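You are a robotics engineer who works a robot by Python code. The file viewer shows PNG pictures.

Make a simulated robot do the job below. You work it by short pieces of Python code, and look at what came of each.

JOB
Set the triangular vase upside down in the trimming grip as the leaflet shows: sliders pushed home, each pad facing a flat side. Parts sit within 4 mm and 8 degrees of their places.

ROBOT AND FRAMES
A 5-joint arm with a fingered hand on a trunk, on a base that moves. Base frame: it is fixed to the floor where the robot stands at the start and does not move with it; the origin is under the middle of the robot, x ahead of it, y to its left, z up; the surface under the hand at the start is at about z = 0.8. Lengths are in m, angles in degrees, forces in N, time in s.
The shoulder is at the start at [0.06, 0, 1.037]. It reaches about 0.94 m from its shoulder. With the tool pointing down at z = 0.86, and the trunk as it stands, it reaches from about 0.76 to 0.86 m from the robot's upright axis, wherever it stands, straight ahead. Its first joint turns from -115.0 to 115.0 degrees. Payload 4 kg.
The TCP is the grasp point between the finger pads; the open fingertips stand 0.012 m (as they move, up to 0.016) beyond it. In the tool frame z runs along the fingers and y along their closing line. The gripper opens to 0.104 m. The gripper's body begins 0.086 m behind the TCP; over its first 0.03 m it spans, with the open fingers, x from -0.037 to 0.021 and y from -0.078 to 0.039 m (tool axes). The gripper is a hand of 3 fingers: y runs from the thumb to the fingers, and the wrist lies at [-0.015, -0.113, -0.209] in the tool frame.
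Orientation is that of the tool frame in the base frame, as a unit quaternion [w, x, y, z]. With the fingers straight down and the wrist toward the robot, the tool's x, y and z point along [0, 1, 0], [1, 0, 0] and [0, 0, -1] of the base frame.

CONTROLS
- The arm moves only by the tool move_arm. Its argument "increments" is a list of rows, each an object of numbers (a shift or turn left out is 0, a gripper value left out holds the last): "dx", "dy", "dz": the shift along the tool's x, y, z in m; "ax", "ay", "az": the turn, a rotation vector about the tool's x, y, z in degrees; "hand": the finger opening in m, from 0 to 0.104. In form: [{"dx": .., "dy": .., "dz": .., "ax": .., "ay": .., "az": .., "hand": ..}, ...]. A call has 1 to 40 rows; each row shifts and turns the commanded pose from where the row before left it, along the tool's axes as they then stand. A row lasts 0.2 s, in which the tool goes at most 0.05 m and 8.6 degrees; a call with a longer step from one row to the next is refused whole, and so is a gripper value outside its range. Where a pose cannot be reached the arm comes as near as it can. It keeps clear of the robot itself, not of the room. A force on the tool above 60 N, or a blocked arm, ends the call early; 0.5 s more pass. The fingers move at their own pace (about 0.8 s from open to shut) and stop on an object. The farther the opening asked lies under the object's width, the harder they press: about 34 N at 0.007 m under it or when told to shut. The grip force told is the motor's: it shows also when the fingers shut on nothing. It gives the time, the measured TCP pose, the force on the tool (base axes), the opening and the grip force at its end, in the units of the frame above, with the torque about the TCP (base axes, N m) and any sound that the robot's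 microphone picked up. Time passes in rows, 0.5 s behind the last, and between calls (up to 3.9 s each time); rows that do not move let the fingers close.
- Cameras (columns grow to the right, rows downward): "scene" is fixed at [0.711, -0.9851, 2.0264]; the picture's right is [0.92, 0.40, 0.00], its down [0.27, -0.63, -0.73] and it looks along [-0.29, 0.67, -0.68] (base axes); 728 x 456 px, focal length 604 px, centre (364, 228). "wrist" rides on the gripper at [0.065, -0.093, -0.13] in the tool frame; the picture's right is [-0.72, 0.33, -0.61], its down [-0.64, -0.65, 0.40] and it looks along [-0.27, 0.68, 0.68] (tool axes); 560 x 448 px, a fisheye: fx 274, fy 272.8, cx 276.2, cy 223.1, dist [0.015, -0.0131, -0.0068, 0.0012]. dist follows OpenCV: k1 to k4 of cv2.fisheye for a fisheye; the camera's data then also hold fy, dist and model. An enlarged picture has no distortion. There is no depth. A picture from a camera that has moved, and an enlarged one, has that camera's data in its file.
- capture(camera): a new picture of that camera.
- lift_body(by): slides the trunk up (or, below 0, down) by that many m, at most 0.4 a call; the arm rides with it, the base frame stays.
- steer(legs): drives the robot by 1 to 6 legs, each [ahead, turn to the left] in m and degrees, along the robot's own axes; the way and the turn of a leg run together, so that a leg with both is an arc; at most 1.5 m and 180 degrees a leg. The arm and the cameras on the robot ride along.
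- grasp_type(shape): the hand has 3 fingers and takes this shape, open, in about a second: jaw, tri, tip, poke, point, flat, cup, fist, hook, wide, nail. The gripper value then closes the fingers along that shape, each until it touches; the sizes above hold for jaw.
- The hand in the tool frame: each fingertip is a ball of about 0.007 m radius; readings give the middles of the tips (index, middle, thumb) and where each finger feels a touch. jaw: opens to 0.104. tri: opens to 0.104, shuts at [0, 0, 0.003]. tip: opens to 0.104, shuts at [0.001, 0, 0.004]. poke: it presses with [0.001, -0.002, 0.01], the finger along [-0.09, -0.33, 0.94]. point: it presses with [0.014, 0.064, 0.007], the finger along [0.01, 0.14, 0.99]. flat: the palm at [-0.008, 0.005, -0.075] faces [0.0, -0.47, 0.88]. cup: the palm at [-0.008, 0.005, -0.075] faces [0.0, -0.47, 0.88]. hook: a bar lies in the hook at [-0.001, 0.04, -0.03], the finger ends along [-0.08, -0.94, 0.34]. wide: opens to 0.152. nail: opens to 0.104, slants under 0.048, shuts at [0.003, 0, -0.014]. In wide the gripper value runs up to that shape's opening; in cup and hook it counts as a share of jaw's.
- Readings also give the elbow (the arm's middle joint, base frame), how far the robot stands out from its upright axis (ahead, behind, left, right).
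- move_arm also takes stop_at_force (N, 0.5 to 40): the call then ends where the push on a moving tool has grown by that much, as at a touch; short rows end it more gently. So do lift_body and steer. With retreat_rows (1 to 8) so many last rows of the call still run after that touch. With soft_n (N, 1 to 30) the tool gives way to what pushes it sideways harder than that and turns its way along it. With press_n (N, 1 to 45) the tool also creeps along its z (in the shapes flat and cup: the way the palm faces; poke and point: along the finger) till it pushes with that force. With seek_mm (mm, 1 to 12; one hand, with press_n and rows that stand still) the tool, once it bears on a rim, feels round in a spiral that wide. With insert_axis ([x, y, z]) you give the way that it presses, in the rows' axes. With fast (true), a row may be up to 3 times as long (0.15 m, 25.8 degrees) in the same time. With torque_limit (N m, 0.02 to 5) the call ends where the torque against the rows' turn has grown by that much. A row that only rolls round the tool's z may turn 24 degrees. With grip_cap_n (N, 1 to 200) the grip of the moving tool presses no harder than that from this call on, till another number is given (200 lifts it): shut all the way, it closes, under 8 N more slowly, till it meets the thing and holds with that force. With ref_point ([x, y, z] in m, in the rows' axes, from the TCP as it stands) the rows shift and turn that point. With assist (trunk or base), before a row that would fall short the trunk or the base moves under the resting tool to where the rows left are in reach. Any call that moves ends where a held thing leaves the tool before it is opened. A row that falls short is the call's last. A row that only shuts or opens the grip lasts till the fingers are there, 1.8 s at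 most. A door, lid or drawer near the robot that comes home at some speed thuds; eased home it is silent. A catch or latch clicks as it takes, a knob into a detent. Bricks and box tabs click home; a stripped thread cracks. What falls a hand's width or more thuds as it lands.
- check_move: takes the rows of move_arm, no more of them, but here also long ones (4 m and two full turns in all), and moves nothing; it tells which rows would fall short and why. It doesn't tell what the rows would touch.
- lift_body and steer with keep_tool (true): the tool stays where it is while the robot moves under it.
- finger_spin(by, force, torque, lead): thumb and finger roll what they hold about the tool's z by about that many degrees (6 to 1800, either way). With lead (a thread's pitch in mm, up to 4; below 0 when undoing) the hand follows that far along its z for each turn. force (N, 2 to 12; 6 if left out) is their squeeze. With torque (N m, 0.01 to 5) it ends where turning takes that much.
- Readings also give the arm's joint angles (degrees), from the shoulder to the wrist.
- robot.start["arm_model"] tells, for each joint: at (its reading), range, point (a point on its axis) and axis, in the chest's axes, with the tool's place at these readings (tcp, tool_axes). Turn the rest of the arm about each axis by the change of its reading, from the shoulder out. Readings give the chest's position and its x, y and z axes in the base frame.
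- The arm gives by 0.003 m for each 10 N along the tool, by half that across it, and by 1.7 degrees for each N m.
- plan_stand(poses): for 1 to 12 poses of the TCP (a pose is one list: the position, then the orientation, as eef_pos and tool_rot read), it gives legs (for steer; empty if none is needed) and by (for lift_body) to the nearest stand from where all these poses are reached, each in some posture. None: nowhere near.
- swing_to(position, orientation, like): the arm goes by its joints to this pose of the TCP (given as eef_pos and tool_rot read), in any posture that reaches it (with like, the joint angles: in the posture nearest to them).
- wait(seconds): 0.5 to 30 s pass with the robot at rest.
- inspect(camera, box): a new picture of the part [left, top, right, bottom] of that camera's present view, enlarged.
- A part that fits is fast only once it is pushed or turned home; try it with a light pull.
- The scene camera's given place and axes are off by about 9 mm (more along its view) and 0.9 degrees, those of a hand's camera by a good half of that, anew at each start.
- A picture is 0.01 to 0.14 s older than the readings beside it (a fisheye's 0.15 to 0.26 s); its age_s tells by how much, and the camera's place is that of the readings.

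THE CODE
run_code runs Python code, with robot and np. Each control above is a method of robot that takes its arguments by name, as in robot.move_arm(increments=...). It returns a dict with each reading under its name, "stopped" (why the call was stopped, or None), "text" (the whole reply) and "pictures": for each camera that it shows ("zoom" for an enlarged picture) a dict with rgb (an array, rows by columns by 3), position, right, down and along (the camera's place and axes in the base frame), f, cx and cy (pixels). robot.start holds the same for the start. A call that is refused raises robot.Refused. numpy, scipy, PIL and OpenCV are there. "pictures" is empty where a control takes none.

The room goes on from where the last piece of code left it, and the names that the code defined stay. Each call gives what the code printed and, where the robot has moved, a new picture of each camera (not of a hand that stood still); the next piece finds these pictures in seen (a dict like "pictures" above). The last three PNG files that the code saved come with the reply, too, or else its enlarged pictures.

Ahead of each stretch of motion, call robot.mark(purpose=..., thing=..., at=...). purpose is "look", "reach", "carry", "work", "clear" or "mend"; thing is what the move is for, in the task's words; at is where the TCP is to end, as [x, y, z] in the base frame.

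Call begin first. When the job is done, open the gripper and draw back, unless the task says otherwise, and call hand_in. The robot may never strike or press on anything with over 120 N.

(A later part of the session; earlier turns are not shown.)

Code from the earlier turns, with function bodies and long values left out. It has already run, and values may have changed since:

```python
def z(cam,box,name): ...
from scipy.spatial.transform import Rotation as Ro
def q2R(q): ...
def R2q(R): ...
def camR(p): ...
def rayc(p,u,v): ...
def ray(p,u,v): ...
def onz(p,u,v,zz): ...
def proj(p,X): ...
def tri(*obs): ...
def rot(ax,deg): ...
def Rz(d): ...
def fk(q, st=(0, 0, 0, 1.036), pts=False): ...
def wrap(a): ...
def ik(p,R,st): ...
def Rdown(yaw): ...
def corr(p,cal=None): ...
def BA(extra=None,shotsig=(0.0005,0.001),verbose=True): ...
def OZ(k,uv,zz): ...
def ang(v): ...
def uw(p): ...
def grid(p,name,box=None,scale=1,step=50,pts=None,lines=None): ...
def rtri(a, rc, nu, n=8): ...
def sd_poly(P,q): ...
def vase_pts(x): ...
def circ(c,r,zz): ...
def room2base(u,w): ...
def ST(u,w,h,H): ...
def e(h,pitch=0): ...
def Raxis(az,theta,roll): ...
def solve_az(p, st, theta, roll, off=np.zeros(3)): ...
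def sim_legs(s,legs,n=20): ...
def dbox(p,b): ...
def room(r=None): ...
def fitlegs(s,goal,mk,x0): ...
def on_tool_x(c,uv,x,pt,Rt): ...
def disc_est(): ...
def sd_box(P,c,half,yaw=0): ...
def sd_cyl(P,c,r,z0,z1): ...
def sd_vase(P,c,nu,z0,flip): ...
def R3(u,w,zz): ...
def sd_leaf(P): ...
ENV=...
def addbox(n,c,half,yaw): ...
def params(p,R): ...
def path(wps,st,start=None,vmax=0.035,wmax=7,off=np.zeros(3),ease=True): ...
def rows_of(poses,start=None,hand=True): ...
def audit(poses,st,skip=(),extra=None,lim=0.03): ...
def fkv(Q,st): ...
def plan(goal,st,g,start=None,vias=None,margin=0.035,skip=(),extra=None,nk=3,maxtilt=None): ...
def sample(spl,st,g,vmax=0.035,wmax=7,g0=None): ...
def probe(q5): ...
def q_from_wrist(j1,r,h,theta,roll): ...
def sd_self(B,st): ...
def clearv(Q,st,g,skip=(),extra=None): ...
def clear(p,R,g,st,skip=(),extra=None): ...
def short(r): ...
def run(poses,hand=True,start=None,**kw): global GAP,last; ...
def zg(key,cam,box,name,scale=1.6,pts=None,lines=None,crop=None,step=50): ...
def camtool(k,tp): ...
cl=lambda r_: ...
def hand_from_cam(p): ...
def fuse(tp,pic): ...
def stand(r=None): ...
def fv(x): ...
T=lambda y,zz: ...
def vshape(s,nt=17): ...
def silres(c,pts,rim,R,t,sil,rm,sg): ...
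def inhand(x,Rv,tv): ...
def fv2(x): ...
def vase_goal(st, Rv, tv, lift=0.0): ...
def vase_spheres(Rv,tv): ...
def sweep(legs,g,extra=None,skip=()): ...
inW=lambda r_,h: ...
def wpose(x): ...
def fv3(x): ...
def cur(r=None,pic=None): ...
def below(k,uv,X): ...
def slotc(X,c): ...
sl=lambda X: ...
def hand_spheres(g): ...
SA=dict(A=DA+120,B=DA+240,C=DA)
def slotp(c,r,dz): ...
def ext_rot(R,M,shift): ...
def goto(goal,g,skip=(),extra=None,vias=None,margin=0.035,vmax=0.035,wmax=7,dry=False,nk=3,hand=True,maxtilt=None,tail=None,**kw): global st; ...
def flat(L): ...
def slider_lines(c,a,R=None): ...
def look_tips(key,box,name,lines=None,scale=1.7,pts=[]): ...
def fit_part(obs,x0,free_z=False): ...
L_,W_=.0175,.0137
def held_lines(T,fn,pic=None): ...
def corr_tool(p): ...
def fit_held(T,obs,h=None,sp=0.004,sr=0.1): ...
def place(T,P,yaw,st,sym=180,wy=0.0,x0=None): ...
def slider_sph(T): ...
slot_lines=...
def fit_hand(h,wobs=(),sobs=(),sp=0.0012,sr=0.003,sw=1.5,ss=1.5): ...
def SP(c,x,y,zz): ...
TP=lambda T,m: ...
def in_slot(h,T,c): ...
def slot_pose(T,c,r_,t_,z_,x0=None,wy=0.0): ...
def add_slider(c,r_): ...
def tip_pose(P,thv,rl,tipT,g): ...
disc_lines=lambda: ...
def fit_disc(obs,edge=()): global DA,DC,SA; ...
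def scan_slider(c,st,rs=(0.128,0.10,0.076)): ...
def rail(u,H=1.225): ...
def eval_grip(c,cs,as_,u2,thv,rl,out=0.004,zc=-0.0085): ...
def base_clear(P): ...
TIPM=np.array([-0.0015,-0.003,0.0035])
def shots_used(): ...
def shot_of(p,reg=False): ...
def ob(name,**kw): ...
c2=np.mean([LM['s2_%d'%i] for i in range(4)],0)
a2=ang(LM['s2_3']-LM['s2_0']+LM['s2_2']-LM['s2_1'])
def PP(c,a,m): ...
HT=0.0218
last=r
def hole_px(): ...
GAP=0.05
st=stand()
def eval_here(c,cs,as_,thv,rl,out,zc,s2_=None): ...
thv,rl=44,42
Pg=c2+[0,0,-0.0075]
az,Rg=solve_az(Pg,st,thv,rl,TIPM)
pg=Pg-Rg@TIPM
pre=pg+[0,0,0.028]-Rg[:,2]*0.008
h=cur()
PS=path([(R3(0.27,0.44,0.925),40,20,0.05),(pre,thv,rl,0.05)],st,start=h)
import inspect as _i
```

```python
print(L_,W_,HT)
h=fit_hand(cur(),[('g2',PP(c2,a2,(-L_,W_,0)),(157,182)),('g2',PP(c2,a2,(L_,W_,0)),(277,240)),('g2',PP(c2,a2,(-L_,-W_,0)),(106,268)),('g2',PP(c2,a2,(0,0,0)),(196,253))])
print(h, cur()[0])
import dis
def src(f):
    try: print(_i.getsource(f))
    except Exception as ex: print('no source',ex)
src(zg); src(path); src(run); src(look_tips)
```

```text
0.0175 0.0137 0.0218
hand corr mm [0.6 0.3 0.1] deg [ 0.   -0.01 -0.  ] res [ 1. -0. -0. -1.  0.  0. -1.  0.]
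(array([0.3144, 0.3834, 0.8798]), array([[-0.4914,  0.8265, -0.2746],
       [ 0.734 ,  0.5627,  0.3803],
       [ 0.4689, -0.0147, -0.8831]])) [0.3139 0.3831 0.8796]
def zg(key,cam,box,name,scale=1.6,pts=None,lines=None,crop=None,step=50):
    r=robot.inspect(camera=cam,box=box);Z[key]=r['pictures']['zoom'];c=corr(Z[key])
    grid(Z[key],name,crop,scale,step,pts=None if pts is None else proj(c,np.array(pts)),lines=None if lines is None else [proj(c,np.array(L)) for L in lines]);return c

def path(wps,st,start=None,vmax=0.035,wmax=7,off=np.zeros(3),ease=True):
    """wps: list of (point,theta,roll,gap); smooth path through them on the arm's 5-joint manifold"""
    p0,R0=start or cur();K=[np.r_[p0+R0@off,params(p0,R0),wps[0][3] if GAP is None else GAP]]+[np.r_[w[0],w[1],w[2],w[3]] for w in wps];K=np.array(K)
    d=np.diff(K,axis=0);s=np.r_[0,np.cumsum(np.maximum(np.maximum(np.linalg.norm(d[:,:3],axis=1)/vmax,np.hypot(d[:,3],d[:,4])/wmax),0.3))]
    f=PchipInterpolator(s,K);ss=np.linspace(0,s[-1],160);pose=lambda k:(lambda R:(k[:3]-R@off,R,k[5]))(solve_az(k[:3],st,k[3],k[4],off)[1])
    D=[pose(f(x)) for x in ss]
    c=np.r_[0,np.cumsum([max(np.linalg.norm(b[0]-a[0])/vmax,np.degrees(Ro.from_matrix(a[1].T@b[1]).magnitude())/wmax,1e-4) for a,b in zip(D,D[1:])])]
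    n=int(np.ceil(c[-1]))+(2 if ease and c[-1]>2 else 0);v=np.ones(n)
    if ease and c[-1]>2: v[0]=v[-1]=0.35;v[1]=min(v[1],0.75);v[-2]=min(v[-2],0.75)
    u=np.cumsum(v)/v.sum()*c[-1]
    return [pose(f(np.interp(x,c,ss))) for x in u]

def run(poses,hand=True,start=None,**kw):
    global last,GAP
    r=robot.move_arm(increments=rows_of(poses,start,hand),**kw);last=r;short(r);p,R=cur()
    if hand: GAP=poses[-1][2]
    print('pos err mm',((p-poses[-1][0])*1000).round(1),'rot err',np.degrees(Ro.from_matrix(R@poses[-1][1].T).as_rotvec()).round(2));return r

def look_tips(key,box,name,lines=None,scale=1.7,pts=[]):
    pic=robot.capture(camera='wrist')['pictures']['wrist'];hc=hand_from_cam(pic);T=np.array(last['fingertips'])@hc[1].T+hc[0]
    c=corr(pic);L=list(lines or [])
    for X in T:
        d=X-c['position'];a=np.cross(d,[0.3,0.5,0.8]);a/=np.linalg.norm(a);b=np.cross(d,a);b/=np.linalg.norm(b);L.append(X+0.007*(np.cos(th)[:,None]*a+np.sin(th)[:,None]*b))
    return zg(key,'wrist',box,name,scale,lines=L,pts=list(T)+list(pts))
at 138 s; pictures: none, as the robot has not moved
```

```python
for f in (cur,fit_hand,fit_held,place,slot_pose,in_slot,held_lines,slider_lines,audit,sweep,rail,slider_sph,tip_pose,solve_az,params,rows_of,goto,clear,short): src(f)
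st=stand()
PS=path([(pg,44,42,0.05)],st,start=h,vmax=0.02)
print(len(PS),PS[-1][0],np.degrees(Ro.from_matrix(PS[-1][1]@Rg.T).as_rotvec()))
```

```text
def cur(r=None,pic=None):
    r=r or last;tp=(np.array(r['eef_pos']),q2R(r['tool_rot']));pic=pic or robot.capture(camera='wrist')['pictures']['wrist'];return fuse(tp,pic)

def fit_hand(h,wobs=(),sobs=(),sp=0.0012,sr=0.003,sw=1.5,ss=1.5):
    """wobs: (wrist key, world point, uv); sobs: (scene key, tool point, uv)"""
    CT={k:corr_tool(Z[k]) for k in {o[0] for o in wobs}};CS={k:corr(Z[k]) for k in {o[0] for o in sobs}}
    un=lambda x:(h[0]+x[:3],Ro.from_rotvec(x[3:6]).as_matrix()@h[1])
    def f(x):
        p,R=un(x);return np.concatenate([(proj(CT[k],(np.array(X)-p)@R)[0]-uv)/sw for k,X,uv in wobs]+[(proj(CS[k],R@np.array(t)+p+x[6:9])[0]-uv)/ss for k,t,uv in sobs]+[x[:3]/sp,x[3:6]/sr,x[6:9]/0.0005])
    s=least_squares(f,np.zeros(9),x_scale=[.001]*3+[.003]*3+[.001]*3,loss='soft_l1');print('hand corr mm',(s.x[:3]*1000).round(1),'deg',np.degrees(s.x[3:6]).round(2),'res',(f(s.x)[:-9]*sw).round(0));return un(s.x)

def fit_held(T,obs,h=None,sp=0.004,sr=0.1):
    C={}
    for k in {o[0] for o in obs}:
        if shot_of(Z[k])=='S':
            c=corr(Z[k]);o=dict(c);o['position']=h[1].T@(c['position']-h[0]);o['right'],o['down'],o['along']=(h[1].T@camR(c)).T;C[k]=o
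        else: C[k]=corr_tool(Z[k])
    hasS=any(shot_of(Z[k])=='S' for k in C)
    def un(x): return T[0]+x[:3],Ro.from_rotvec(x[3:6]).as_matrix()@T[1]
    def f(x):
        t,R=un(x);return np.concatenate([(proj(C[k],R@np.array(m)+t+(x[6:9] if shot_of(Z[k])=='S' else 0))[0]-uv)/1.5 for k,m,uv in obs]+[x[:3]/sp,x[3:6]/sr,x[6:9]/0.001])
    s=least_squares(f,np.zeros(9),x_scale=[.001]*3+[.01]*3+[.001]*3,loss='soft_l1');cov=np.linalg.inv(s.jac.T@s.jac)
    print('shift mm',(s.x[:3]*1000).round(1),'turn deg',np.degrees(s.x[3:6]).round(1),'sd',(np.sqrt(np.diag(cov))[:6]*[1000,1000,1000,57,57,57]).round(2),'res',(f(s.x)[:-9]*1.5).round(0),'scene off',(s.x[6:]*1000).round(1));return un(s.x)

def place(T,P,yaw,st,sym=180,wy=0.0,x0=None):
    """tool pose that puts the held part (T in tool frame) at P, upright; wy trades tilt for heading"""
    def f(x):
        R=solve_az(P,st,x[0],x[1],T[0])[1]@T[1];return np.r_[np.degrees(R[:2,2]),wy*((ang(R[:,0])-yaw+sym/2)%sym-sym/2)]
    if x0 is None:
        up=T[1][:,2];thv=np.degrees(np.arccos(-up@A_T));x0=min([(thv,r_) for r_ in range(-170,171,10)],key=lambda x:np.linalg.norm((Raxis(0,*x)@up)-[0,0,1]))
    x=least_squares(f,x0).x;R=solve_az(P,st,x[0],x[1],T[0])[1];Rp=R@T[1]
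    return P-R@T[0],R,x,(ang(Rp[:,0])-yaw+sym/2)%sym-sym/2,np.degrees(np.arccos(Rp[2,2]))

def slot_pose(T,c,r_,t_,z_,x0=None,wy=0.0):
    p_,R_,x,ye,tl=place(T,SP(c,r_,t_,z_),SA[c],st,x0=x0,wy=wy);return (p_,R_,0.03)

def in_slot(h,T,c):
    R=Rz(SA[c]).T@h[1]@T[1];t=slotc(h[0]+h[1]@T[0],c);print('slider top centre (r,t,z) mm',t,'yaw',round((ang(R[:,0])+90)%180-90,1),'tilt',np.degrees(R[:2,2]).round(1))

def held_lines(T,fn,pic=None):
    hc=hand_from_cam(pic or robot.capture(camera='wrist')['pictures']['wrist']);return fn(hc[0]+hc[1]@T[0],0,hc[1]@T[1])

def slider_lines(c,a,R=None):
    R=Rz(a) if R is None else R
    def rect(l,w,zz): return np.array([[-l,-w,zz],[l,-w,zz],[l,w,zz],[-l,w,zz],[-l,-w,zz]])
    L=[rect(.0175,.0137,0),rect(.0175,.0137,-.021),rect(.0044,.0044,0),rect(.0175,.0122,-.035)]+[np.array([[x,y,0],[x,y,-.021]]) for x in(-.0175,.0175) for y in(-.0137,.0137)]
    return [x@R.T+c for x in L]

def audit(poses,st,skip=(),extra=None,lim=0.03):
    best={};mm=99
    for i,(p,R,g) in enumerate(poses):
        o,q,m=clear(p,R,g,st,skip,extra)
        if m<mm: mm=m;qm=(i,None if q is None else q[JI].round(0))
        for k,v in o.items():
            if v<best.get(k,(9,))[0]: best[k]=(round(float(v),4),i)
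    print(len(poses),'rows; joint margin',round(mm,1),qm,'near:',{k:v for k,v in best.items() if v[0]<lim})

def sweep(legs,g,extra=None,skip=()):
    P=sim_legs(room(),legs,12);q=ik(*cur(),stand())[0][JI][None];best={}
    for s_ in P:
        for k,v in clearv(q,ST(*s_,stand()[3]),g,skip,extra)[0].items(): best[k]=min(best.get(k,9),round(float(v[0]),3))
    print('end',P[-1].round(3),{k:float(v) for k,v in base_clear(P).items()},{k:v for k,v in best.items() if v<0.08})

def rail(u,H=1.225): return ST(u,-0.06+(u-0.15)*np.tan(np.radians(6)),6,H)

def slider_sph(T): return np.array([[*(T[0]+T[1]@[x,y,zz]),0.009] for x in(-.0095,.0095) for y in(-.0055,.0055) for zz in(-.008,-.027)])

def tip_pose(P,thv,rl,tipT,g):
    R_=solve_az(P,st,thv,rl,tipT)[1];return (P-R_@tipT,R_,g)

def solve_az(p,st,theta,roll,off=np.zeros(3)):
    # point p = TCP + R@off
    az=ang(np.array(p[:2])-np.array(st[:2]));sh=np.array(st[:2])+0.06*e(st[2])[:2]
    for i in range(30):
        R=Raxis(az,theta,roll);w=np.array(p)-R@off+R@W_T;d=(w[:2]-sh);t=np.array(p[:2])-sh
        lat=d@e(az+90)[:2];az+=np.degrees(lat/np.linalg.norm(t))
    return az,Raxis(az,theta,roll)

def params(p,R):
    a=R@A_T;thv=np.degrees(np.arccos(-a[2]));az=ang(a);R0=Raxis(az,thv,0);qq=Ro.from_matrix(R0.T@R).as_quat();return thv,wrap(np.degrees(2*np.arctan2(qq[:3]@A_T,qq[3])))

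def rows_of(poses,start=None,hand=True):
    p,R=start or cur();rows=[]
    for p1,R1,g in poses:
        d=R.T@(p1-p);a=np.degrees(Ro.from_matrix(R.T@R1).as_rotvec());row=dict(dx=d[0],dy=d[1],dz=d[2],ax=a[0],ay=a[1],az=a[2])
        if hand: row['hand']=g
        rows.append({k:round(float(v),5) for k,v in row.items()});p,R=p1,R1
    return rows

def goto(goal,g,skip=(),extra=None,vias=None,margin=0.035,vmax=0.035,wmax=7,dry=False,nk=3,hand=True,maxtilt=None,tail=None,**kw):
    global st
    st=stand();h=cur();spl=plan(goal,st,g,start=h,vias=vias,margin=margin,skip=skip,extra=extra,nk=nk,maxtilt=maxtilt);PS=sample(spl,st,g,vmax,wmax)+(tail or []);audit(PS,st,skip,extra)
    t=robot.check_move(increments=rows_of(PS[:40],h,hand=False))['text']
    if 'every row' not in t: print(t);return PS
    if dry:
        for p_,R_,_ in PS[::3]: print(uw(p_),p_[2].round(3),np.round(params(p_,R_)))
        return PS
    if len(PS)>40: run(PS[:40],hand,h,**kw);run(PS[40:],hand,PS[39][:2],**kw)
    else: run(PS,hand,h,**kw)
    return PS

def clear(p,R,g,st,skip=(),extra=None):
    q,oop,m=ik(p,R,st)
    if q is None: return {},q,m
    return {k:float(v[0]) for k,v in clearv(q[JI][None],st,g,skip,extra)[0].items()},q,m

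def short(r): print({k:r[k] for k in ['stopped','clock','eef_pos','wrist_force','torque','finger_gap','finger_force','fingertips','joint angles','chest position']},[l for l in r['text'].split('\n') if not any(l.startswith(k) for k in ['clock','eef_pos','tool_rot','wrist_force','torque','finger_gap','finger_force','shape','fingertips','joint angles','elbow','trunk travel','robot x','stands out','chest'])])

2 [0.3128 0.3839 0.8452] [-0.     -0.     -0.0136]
at 138 s; pictures: none, as the robot has not moved
```

```python
robot.mark(purpose='reach',thing='blue slider',at=[float(x) for x in pg])
PS=path([(pg,44,42,0.0484)],st,start=h,vmax=0.014)
r=run(PS,hand=False,start=h)
c=look_tips('g3',[200,100,460,308],'a.png',lines=slider_lines(c2,a2))
```

```text
{'stopped': None, 'clock': 139.3, 'eef_pos': [0.31, 0.3822, 0.8449], 'wrist_force': [0.6, 0.4, 0.7], 'torque': [0.01, 0.03, 0.03], 'finger_gap': 0.0484, 'finger_force': 0.1, 'fingertips': [[0.0055, 0.0314, 0.0034], [-0.0107, 0.0325, 0.0038], [-0.0005, -0.0334, 0.0033]], 'joint angles': [-90.9, 58.7, 0.0, 112.3, 0.0, -35.0, 42.3], 'chest position': [0.0682, -0.1149, 1.2248]} ["joints allow a turn about the tool's z of: [0.0, 0.0]"]
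pos err mm [-0.9 -1.4 -0.5] rot err [-0.05  0.18 -0.16]
at 139 s; pictures: scene, wrist, a.png
```

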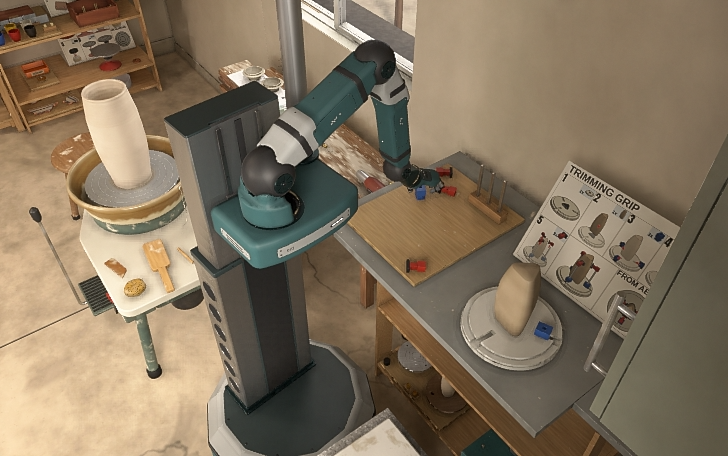

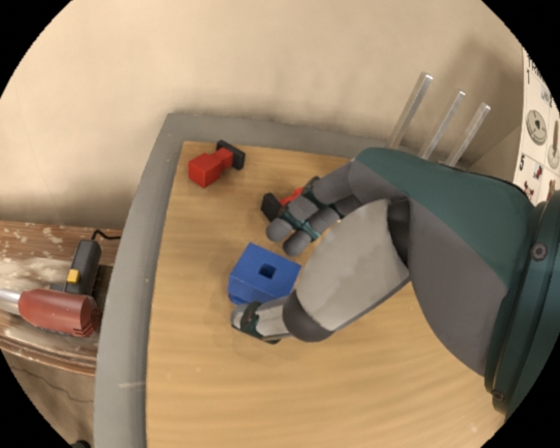

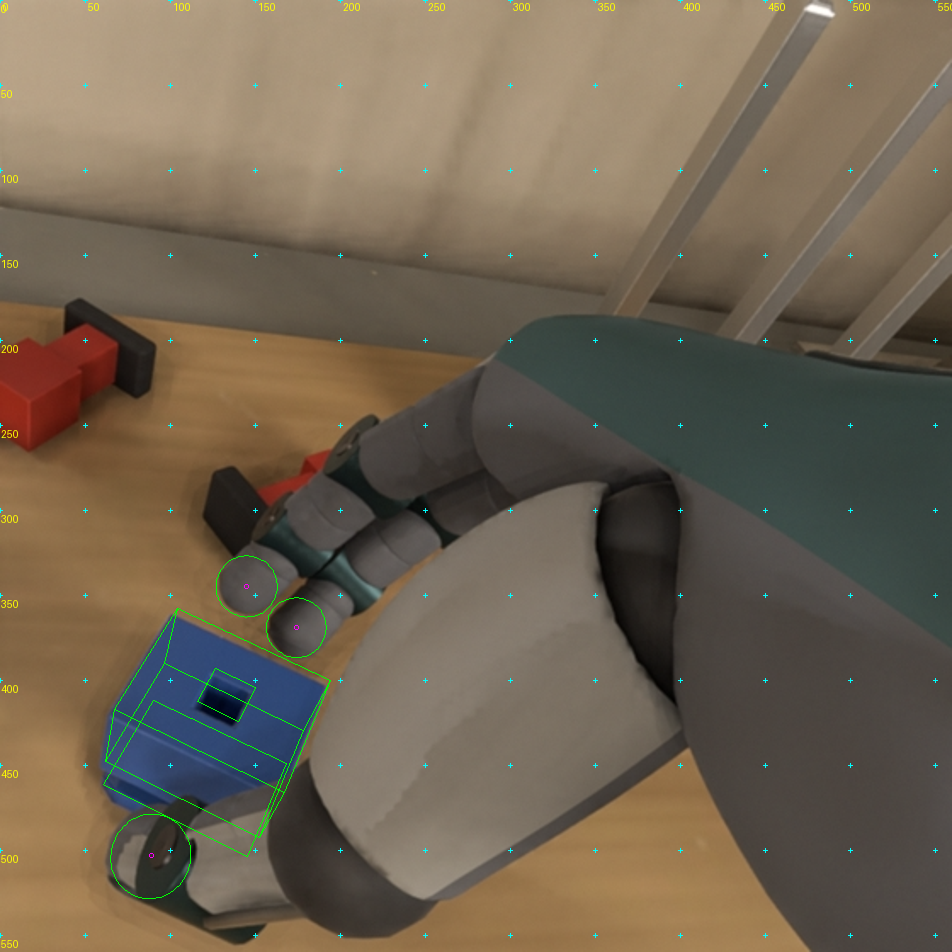

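```python
r=robot.move_arm(increments=[dict(hand=0.0)],grip_cap_n=7.5);last=r;short(r);GAP=0.0
c=look_tips('g4',[200,200,360,360],'a.png',lines=slider_lines(c2,a2))
```

```text
{'stopped': None, 'clock': 141.1, 'eef_pos': [0.3106, 0.3824, 0.8452], 'wrist_force': [-0.2, 0.0, 0.3], 'torque': [-0.01, -0.03, 0.0], 'finger_gap': 0.0224, 'finger_force': 7.5, 'fingertips': [[0.0058, 0.0173, 0.0043], [-0.0109, 0.0169, 0.0043], [-0.0002, -0.0209, 0.003]], 'joint angles': [-90.9, 58.7, 0.0, 112.2, 0.0, -34.8, 42.3], 'chest position': [0.0681, -0.115, 1.2248]} ['mean force: [0.11, 0.0, 0.2]', 'touch: [[0.0057, 0.0126, 0.0039], [-0.0119, 0.0123, 0.0052], [-0.0005, -0.0154, 0.0034]]', "joints allow a turn about the tool's z of: [0.0, 0.0]"]
at 141 s; pictures: scene, wrist, a.png
```

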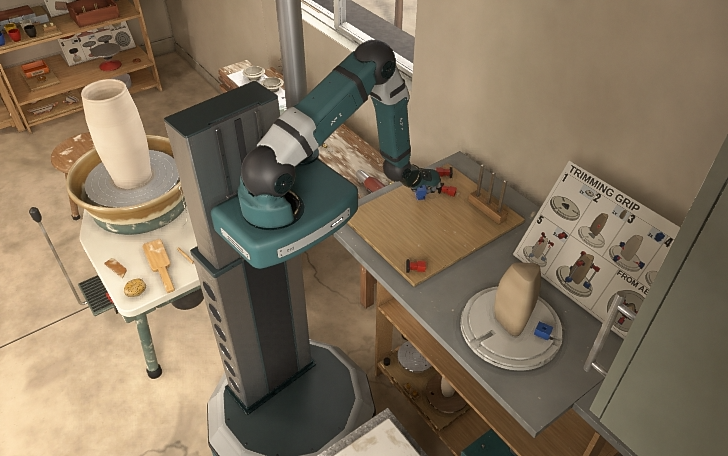

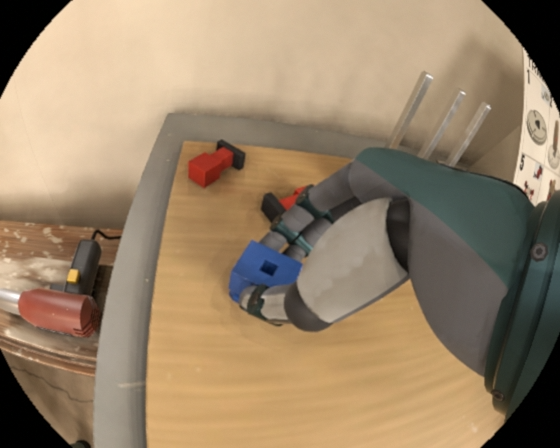

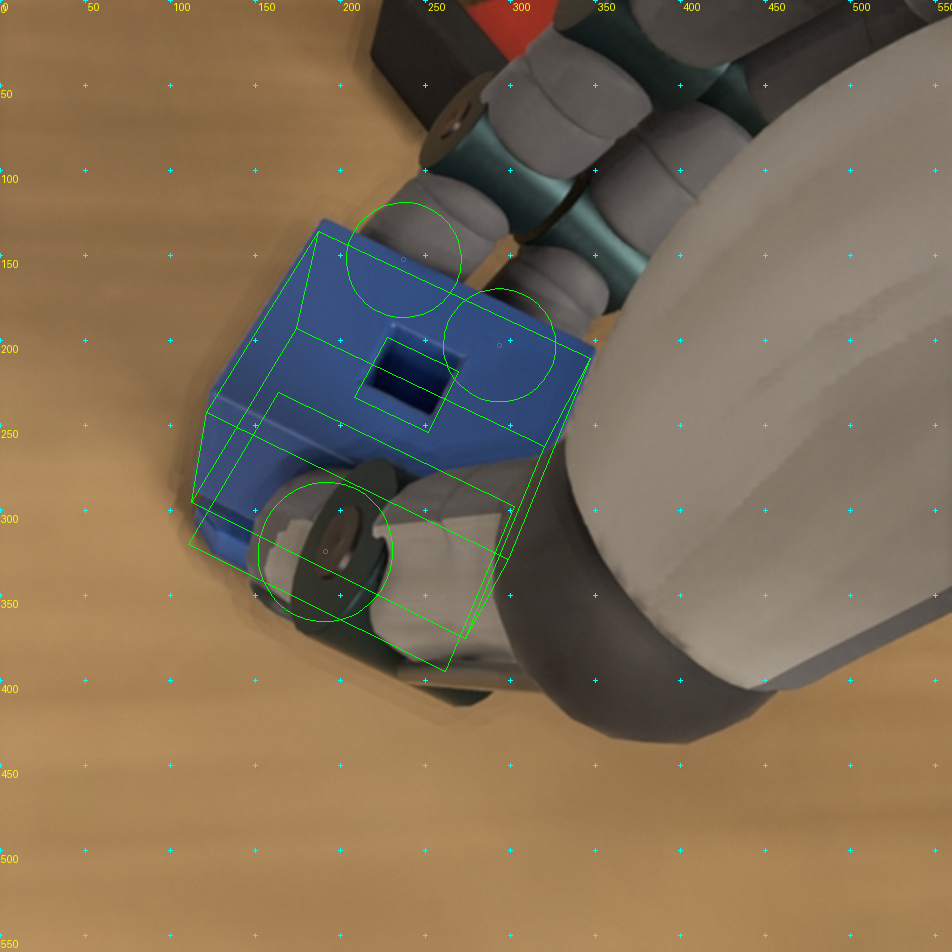

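```python
h=cur();T2=(h[1].T@(c2-h[0]),h[1].T@Rz(a2))
up=h[0]+[0,0,0.06]
robot.mark(purpose='carry',thing='blue slider',at=[float(x) for x in SP('B',0.076,0,HT)])
PS=path([(up,*params(*h),0.0)],st,start=h,vmax=0.02)
r=run(PS,hand=False,start=h,grip_cap_n=12)
del ENV['s2']
c=zg('h1','wrist',[200,200,360,360],'a.png',1.7,lines=held_lines(T2,slider_lines))
hh=cur();X=hh[0]+hh[1]@T2[0];uv=proj(corr(robot.capture(camera='scene')['pictures']['scene']),X[None])[0];print(uv)
c=zg('h1s','scene',[int(uv[0]-40),int(uv[1]-25),int(uv[0]+40),int(uv[1]+25)],'b.png',1.4,lines=slider_lines(X,0,hh[1]@T2[1]))
```

```text
{'stopped': None, 'clock': 142.4, 'eef_pos': [0.3096, 0.3822, 0.9045], 'wrist_force': [0.0, 0.3, -0.5], 'torque': [0.02, -0.02, -0.01], 'finger_gap': 0.0224, 'finger_force': 11.7, 'fingertips': [[0.0056, 0.0169, 0.0045], [-0.0109, 0.0169, 0.0043], [0.0012, -0.0209, 0.0034]], 'joint angles': [-91.0, 48.9, 0.0, 117.2, 0.0, -30.0, 42.3], 'chest position': [0.0681, -0.115, 1.2248]} ['touch: [[0.0061, 0.0128, 0.0043], [-0.0105, 0.0119, 0.0041], [0.0, -0.0149, 0.0029]]', "joints allow a turn about the tool's z of: [0.0, 0.0]"]
pos err mm [-1.2 -0.5 -0.5] rot err [0.02 0.05 0.03]
[421.3136 171.6274]
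at 142 s; pictures: scene, wrist, a.png, b.png
```

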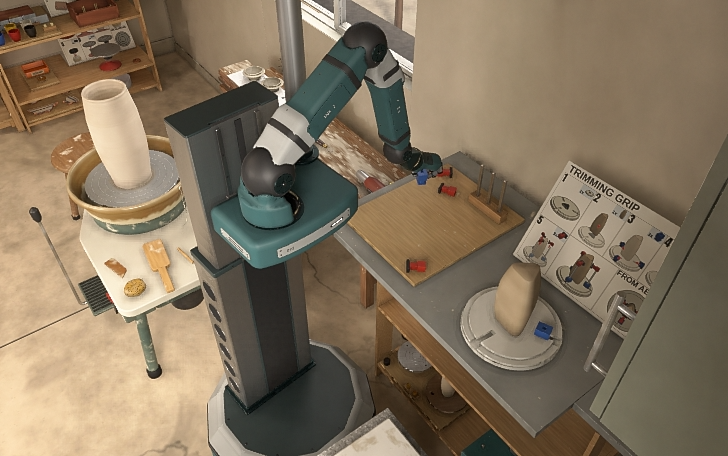

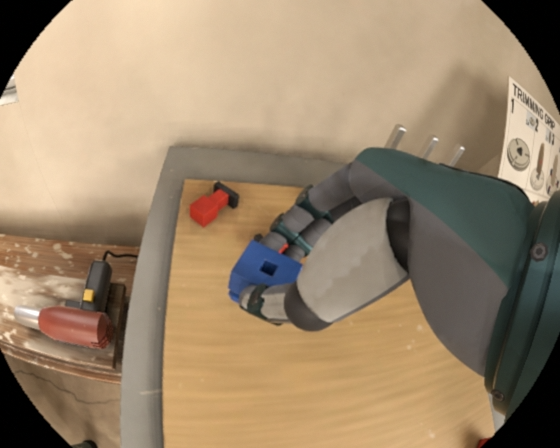

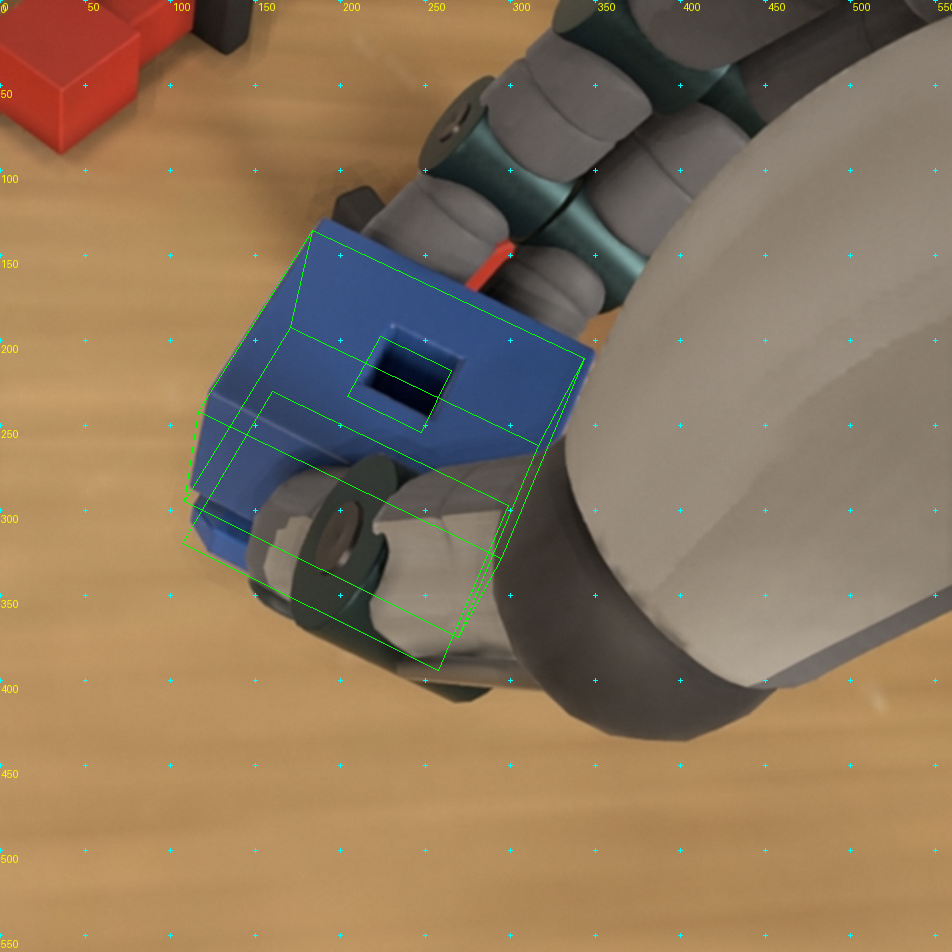

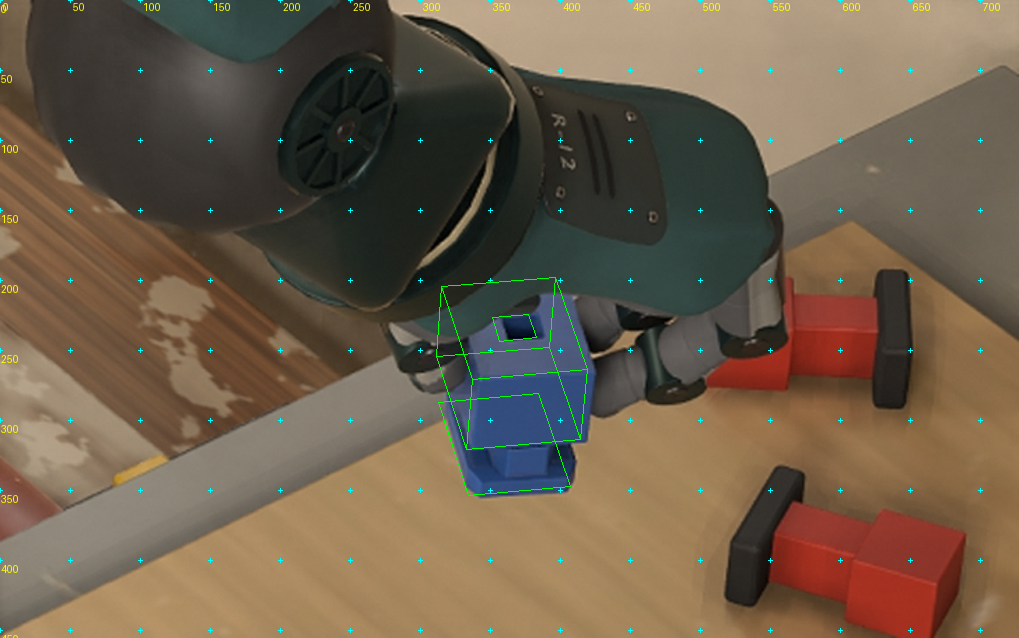

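```python
T2=fit_held(T2,[('h1',(-L_,W_,0),(190,127.6)),('h1',(L_,W_,0),(350.6,206)),('h1',(-L_,-W_,0),(124,230.5)),('h1',(0,0,0),(243,218)),('h1',(-L_,-W_,-.021),(112,287)),
 ('h1s',(L_,W_,0),(425.7,264)),('h1s',(L_,-W_,0),(342,270.7)),('h1s',(L_,W_,-.021),(419,315)),('h1s',(0,0,0),(372,233.6))],h=hh)
print(T2[0],(hh[1]@T2[1]).round(3), ang((hh[1]@T2[1])[:,0]))
u0,w0,h0=room()
for b in (0,-0.03,-0.05,-0.07,-0.09,-0.11):
    s_=sim_legs(room(),[[b,0]],2)[-1];S=ST(*s_,1.225)
    o=[]
    for r_ in (0.128,0.1,0.074):
        p_,R_,x,ye,tl=place(T2,SP('B',r_,0,HT),SA['B'],S);cl,q,m=clear(p_,R_,0.03,S,extra=None)
        o.append((round(ye,1),x.round(0),round(m,0),{k:round(v,3) for k,v in cl.items() if v<0.02}))
    print(b,s_.round(3),o)
```

```text
shift mm [-0.   1.1 -1.7] turn deg [0.8 1.2 0.8] sd [0.34 0.56 0.8  0.81 0.83 0.63] res [ 1.  0. -1. -0.  0.  1. -0. -0.  0. -0. -1.  1.  0. -0. -1. -1.  1. -0.] scene off [-0.8  0.4  0.1]
[ 0.0025 -0.0012 -0.0042] [[ 0.517  0.855  0.028]
 [-0.856  0.518 -0.006]
 [-0.02  -0.021  1.   ]] -58.84807365833058
0 [ 0.119 -0.063  6.524] [(np.float64(1.8), array([44., 40.]), np.float64(23.0), {'disc': 0.014}), (np.float64(4.3), array([44., 40.]), np.float64(26.0), {'disc': 0.002}), (np.float64(6.6), array([44., 40.]), np.float64(29.0), {'disc': 0.001})]
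-0.03 [ 0.089 -0.066  6.524] [(np.float64(0.4), array([44., 40.]), np.float64(28.0), {'disc': 0.015}), (np.float64(2.9), array([44., 40.]), np.float64(31.0), {'disc': 0.002}), (np.float64(5.0), array([44., 40.]), np.float64(34.0), {'disc': 0.001})]
-0.05 [ 0.069 -0.069  6.524] [(np.float64(-0.5), array([44., 40.]), np.float64(31.0), {'disc': 0.015}), (np.float64(2.0), array([44., 40.]), np.float64(34.0), {'disc': 0.002}), (np.float64(4.1), array([44., 40.]), np.float64(37.0), {'disc': 0.001})]
-0.07 [ 0.049 -0.071  6.524] [(np.float64(-1.3), array([44., 40.]), np.float64(34.0), {'disc': 0.015}), (np.float64(1.1), array([44., 40.]), np.float64(38.0), {'disc': 0.002}), (np.float64(3.2), array([44., 40.]), np.float64(41.0), {'disc': 0.001})]
-0.09 [ 0.03  -0.073  6.524] [(np.float64(-2.0), array([44., 40.]), np.float64(38.0), {'disc': 0.015}), (np.float64(0.3), array([44., 40.]), np.float64(41.0), {'disc': 0.002}), (np.float64(2.4), array([44., 40.]), np.float64(45.0), {'disc': 0.001})]
-0.11 [ 0.01  -0.075  6.524] [(np.float64(-2.7), array([44., 40.]), np.float64(41.0), {'disc': 0.015}), (np.float64(-0.4), array([44., 40.]), np.float64(45.0), {'disc': 0.003}), (np.float64(1.6), array([44., 40.]), np.float64(48.0), {'disc': 0.001})]
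at 142 s; pictures: none, as the robot has not moved
```

```python
sweep([[-0.085,0]],0.03,extra=slider_sph(T2))
r=robot.steer(legs=[[-0.085,0]]);last=r;short(r);st=stand();print(room())
for r_ in (0.128,0.1,0.074): print(place(T2,SP('B',r_,0,HT),SA['B'],st)[2:])
hov=slot_pose(T2,'B',0.145,0,HT+0.014)
PS=goto(hov[:2],0.03,extra=slider_sph(T2),dry=True,margin=0.025)
```

```text
end [ 0.035 -0.073  6.524] {'shelf': 0.04, 'counter': 0.255, 'wleg': 0.149, 'wtable': 0.16, 'table': 0.118, 'ctop': 0.328} {'table': 0.074, 'board': 0.059, 'p2': 0.06}
{'stopped': None, 'clock': 144.0, 'eef_pos': [0.2338, 0.4159, 0.9046], 'wrist_force': [0.3, 0.4, -0.7], 'torque': [0.03, 0.0, 0.01], 'finger_gap': 0.0224, 'finger_force': 12.0, 'fingertips': [[0.0056, 0.0169, 0.0045], [-0.0109, 0.0169, 0.0043], [0.0012, -0.0209, 0.0034]], 'joint angles': [-91.0, 48.8, 0.0, 117.3, 0.0, -30.0, 42.2], 'chest position': [-0.0058, -0.0812, 1.2262]} ['touch: [[0.006, 0.0135, 0.0042], [-0.0101, 0.0127, 0.004], [-0.0008, -0.0147, 0.0028]]']
(np.float64(0.038), np.float64(-0.072), np.float64(6.656810675020662))
(array([44.2388, 40.0118]), np.float64(-1.7526976430941659), np.float64(0.0012112024257565793))
(array([44.2388, 40.0118]), np.float64(0.597751056626521), np.float64(0.001211202726668026))
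(array([44.2388, 40.0118]), np.float64(2.6634181751541632), np.float64(0.0012112024257565793))
22 rows; joint margin 21.7 (11, array([-50.,  48., 125., -30.,  41.])) near: {'board': (0.029, 9), 'disc': (0.0119, 21)}
[0.001 0.477] 0.904 [44. 42.]
[0.089 0.459] 0.893 [41. 42.]
[0.182 0.425] 0.882 [38. 41.]
[0.273 0.384] 0.876 [36. 41.]
[0.363 0.342] 0.88 [37. 41.]
[0.45  0.296] 0.894 [40. 40.]
[0.532 0.241] 0.899 [43. 40.]
[0.579 0.21 ] 0.862 [44. 40.]
at 144 s; pictures: scene, wrist
```

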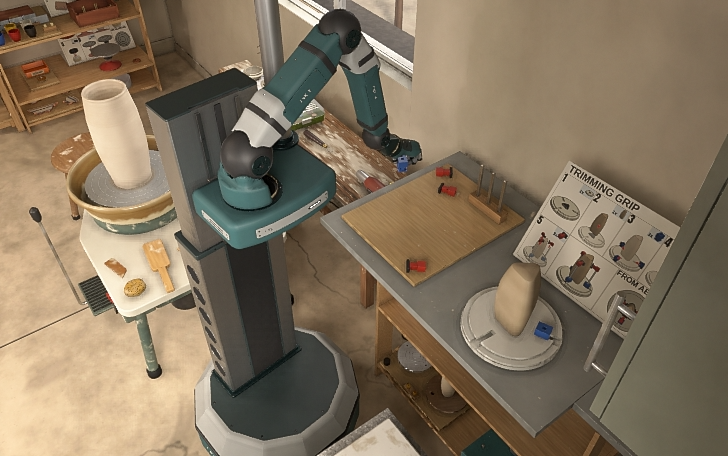

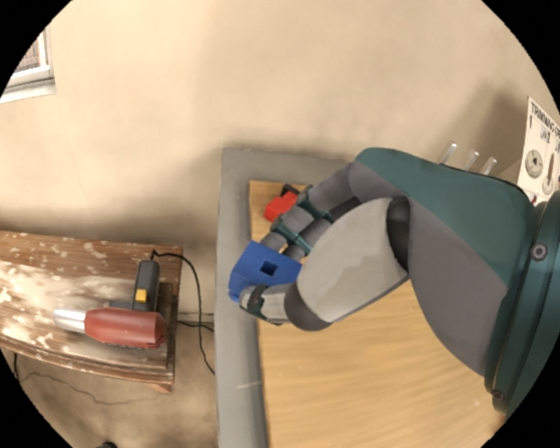

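```python
h=cur();GAP=0.03
th_,rl_=params(*hov[:2])
PS=path([(R3(0.25,0.40,0.908),44,41,0.03),(R3(0.50,0.245,0.905),44,40,0.03),(hov[0]+[0,0,0.012],th_,rl_,0.03),(hov[0],th_,rl_,0.03)],st,start=h,vmax=0.04)
audit(PS,st,extra=slider_sph(T2),lim=0.05)
print(robot.check_move(increments=rows_of(PS,h,hand=False))['text'][:200])
for p_,R_,_ in PS[::2]: print(uw(p_),p_[2].round(3),np.round(params(p_,R_)))
```

```text
19 rows; joint margin 15.6 (10, array([-46.,  45., 131., -40.,  40.])) near: {'table': (0.0306, 18), 'disc': (0.0118, 18)}
every row is in reach
fingertips at the last pose, as now bent (base frame): [[0.62, -0.12, 0.86], [0.611, -0.133, 0.852], [0.587, -0.102, 0.859]]
[0.003 0.476] 0.905 [44. 42.]
[0.07  0.462] 0.906 [44. 42.]
[0.146 0.44 ] 0.907 [44. 41.]
[0.22  0.413] 0.908 [44. 41.]
[0.29  0.379] 0.908 [44. 41.]
[0.356 0.337] 0.908 [44. 40.]
[0.421 0.293] 0.907 [44. 40.]
[0.488 0.251] 0.905 [44. 40.]
[0.558 0.219] 0.893 [44. 40.]
[0.579 0.21 ] 0.862 [44. 40.]
at 144 s; pictures: scene, wrist
```

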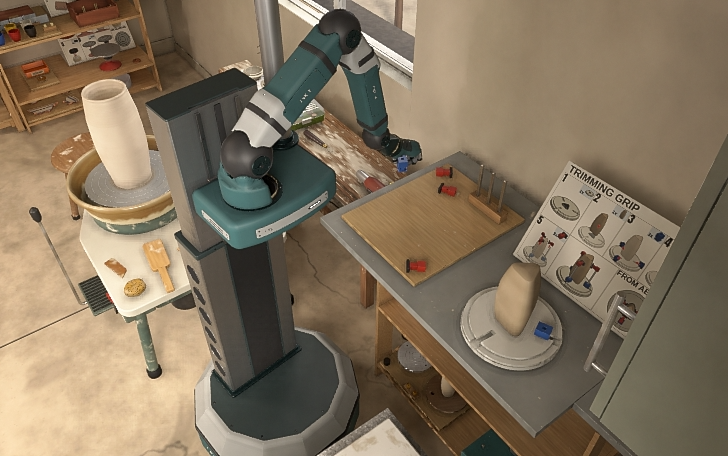

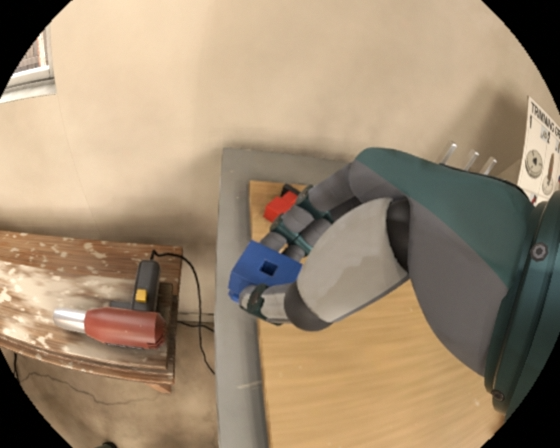

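```python
r=run(PS,hand=False,start=h)
h=cur();in_slot(h,T2,'B')
c=zg('b1','wrist',[180,170,360,350],'a.png',1.7,lines=held_lines(T2,slider_lines)+slot_lines('B'))
X=SP('B',0.13,0,0.01);uv=proj(corr(robot.capture(camera='scene')['pictures']['scene']),X[None])[0];print(uv)
c=zg('b1s','scene',[int(uv[0]-48),int(uv[1]-30),int(uv[0]+48),int(uv[1]+30)],'b.png',1.4,lines=slider_lines(h[0]+h[1]@T2[0],0,h[1]@T2[1])+slot_lines('B'))
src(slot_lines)
```

```text
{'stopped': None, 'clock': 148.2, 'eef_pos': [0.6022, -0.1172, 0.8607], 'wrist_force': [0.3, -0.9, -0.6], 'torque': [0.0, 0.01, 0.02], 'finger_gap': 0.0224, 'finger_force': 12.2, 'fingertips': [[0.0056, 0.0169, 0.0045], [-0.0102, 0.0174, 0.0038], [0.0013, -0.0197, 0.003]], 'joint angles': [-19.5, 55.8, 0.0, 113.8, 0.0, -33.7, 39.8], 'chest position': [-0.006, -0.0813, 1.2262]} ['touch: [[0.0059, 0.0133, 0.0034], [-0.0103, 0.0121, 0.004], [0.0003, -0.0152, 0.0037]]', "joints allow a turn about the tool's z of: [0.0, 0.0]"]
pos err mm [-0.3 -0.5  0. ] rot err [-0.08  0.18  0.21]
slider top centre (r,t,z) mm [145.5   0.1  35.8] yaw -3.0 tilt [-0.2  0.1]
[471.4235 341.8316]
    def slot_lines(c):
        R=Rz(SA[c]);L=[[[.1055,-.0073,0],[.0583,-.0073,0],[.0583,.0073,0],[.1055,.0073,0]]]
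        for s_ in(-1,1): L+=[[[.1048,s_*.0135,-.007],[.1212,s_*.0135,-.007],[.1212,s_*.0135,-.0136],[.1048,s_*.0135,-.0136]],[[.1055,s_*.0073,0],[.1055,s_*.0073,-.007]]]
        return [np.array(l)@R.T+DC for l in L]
at 148 s; pictures: scene, wrist, a.png, b.png
```

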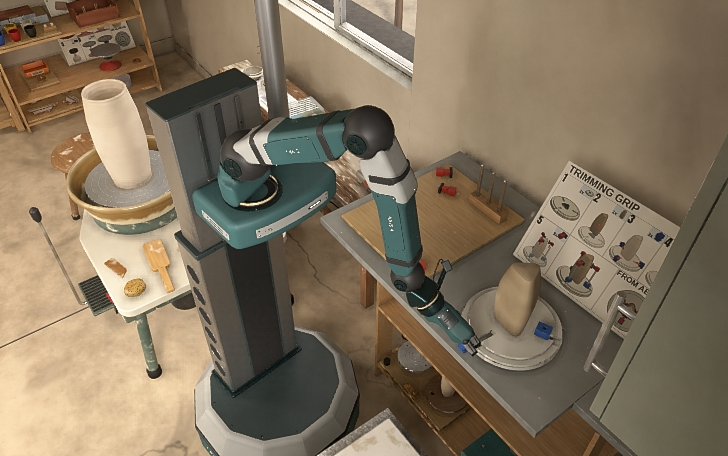

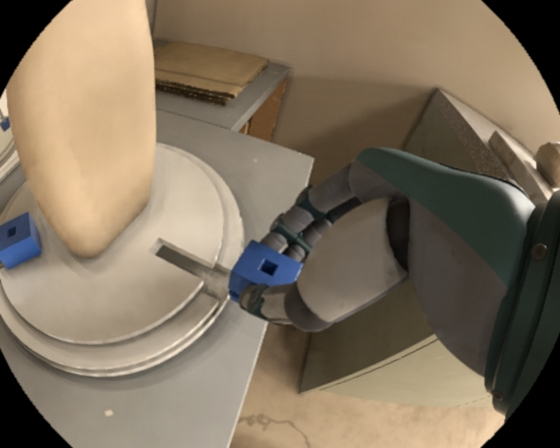

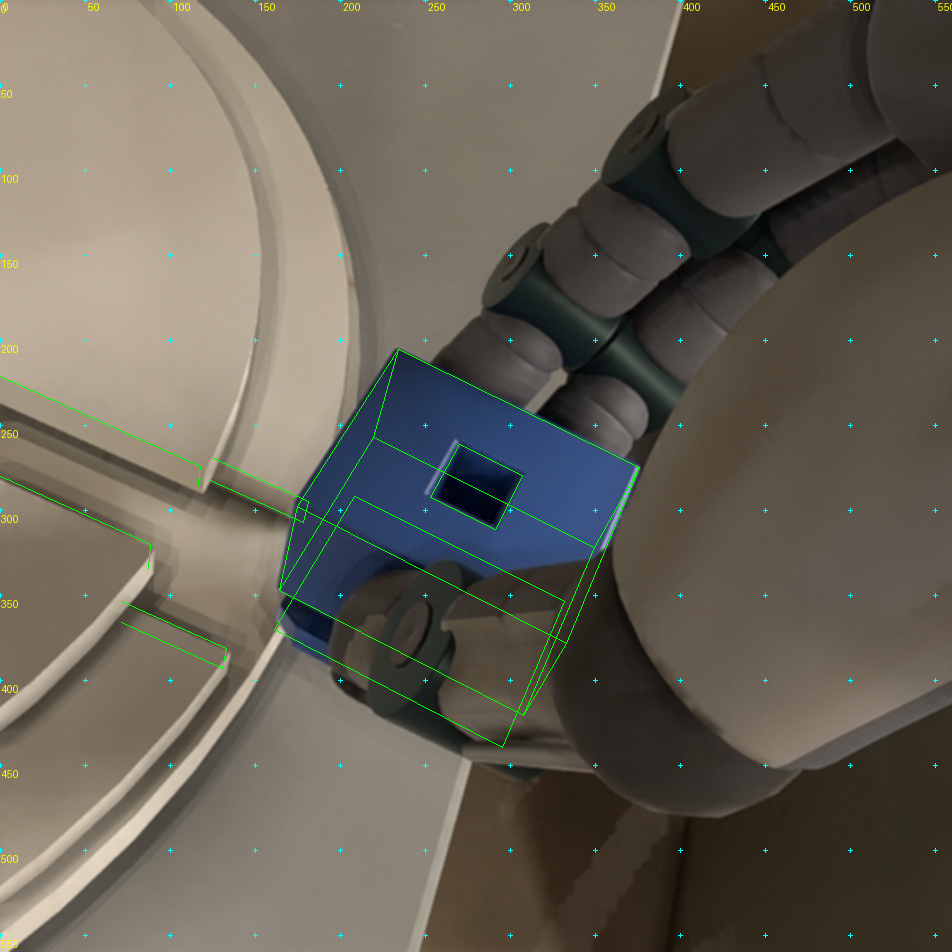

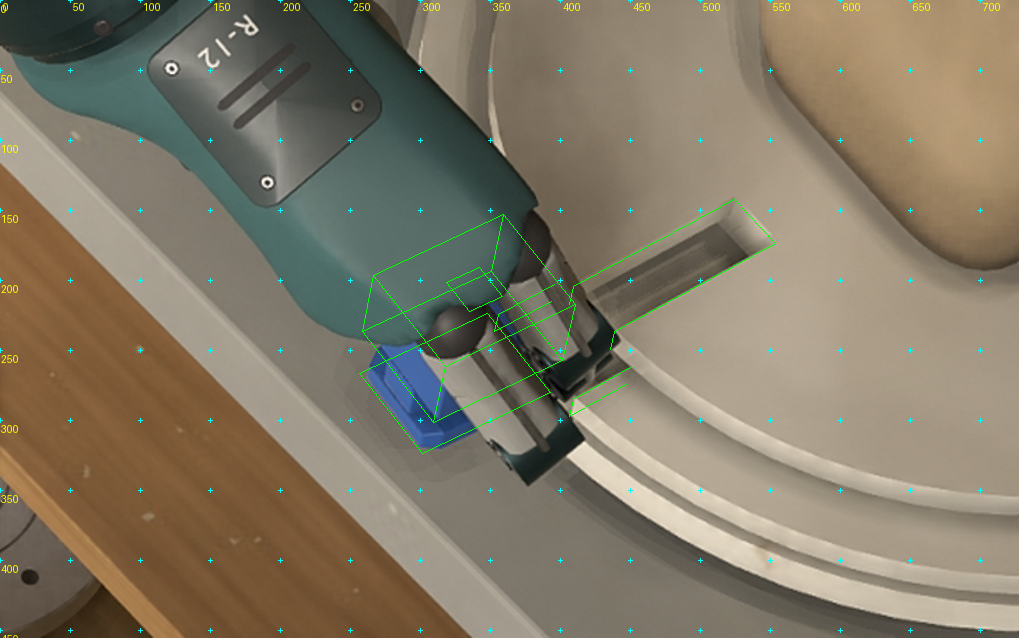

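```python
c=zg('b2','wrist',[135,215,255,335],'a.png',1.7,lines=slot_lines('B'))
c=zg('b2r','wrist',[135,215,255,335],'b.png',1.7)
for m in [(.1055,.0073,0),(.1055,-.0073,0),(.0583,.0073,0),(.0583,-.0073,0),(.1212,.0135,-.007),(.1212,-.0135,-.007),(.1055,.0073,-.007),(.1055,-.0073,-.007)]:
    print(m,(proj(c,SP('B',*m)[None])[0]*1.7).round(0))
```

```text
(0.1055, 0.0073, 0) [656. 345.]
(0.1055, -0.0073, 0) [585. 454.]
(0.0583, 0.0073, 0) [261. 169.]
(0.0583, -0.0073, 0) [171. 267.]
(0.1212, 0.0135, -0.007) [807. 393.]
(0.1212, -0.0135, -0.007) [691. 600.]
(0.1055, 0.0073, -0.007) [652. 379.]
(0.1055, -0.0073, -0.007) [583. 487.]
at 148 s; pictures: a.png, b.png
```

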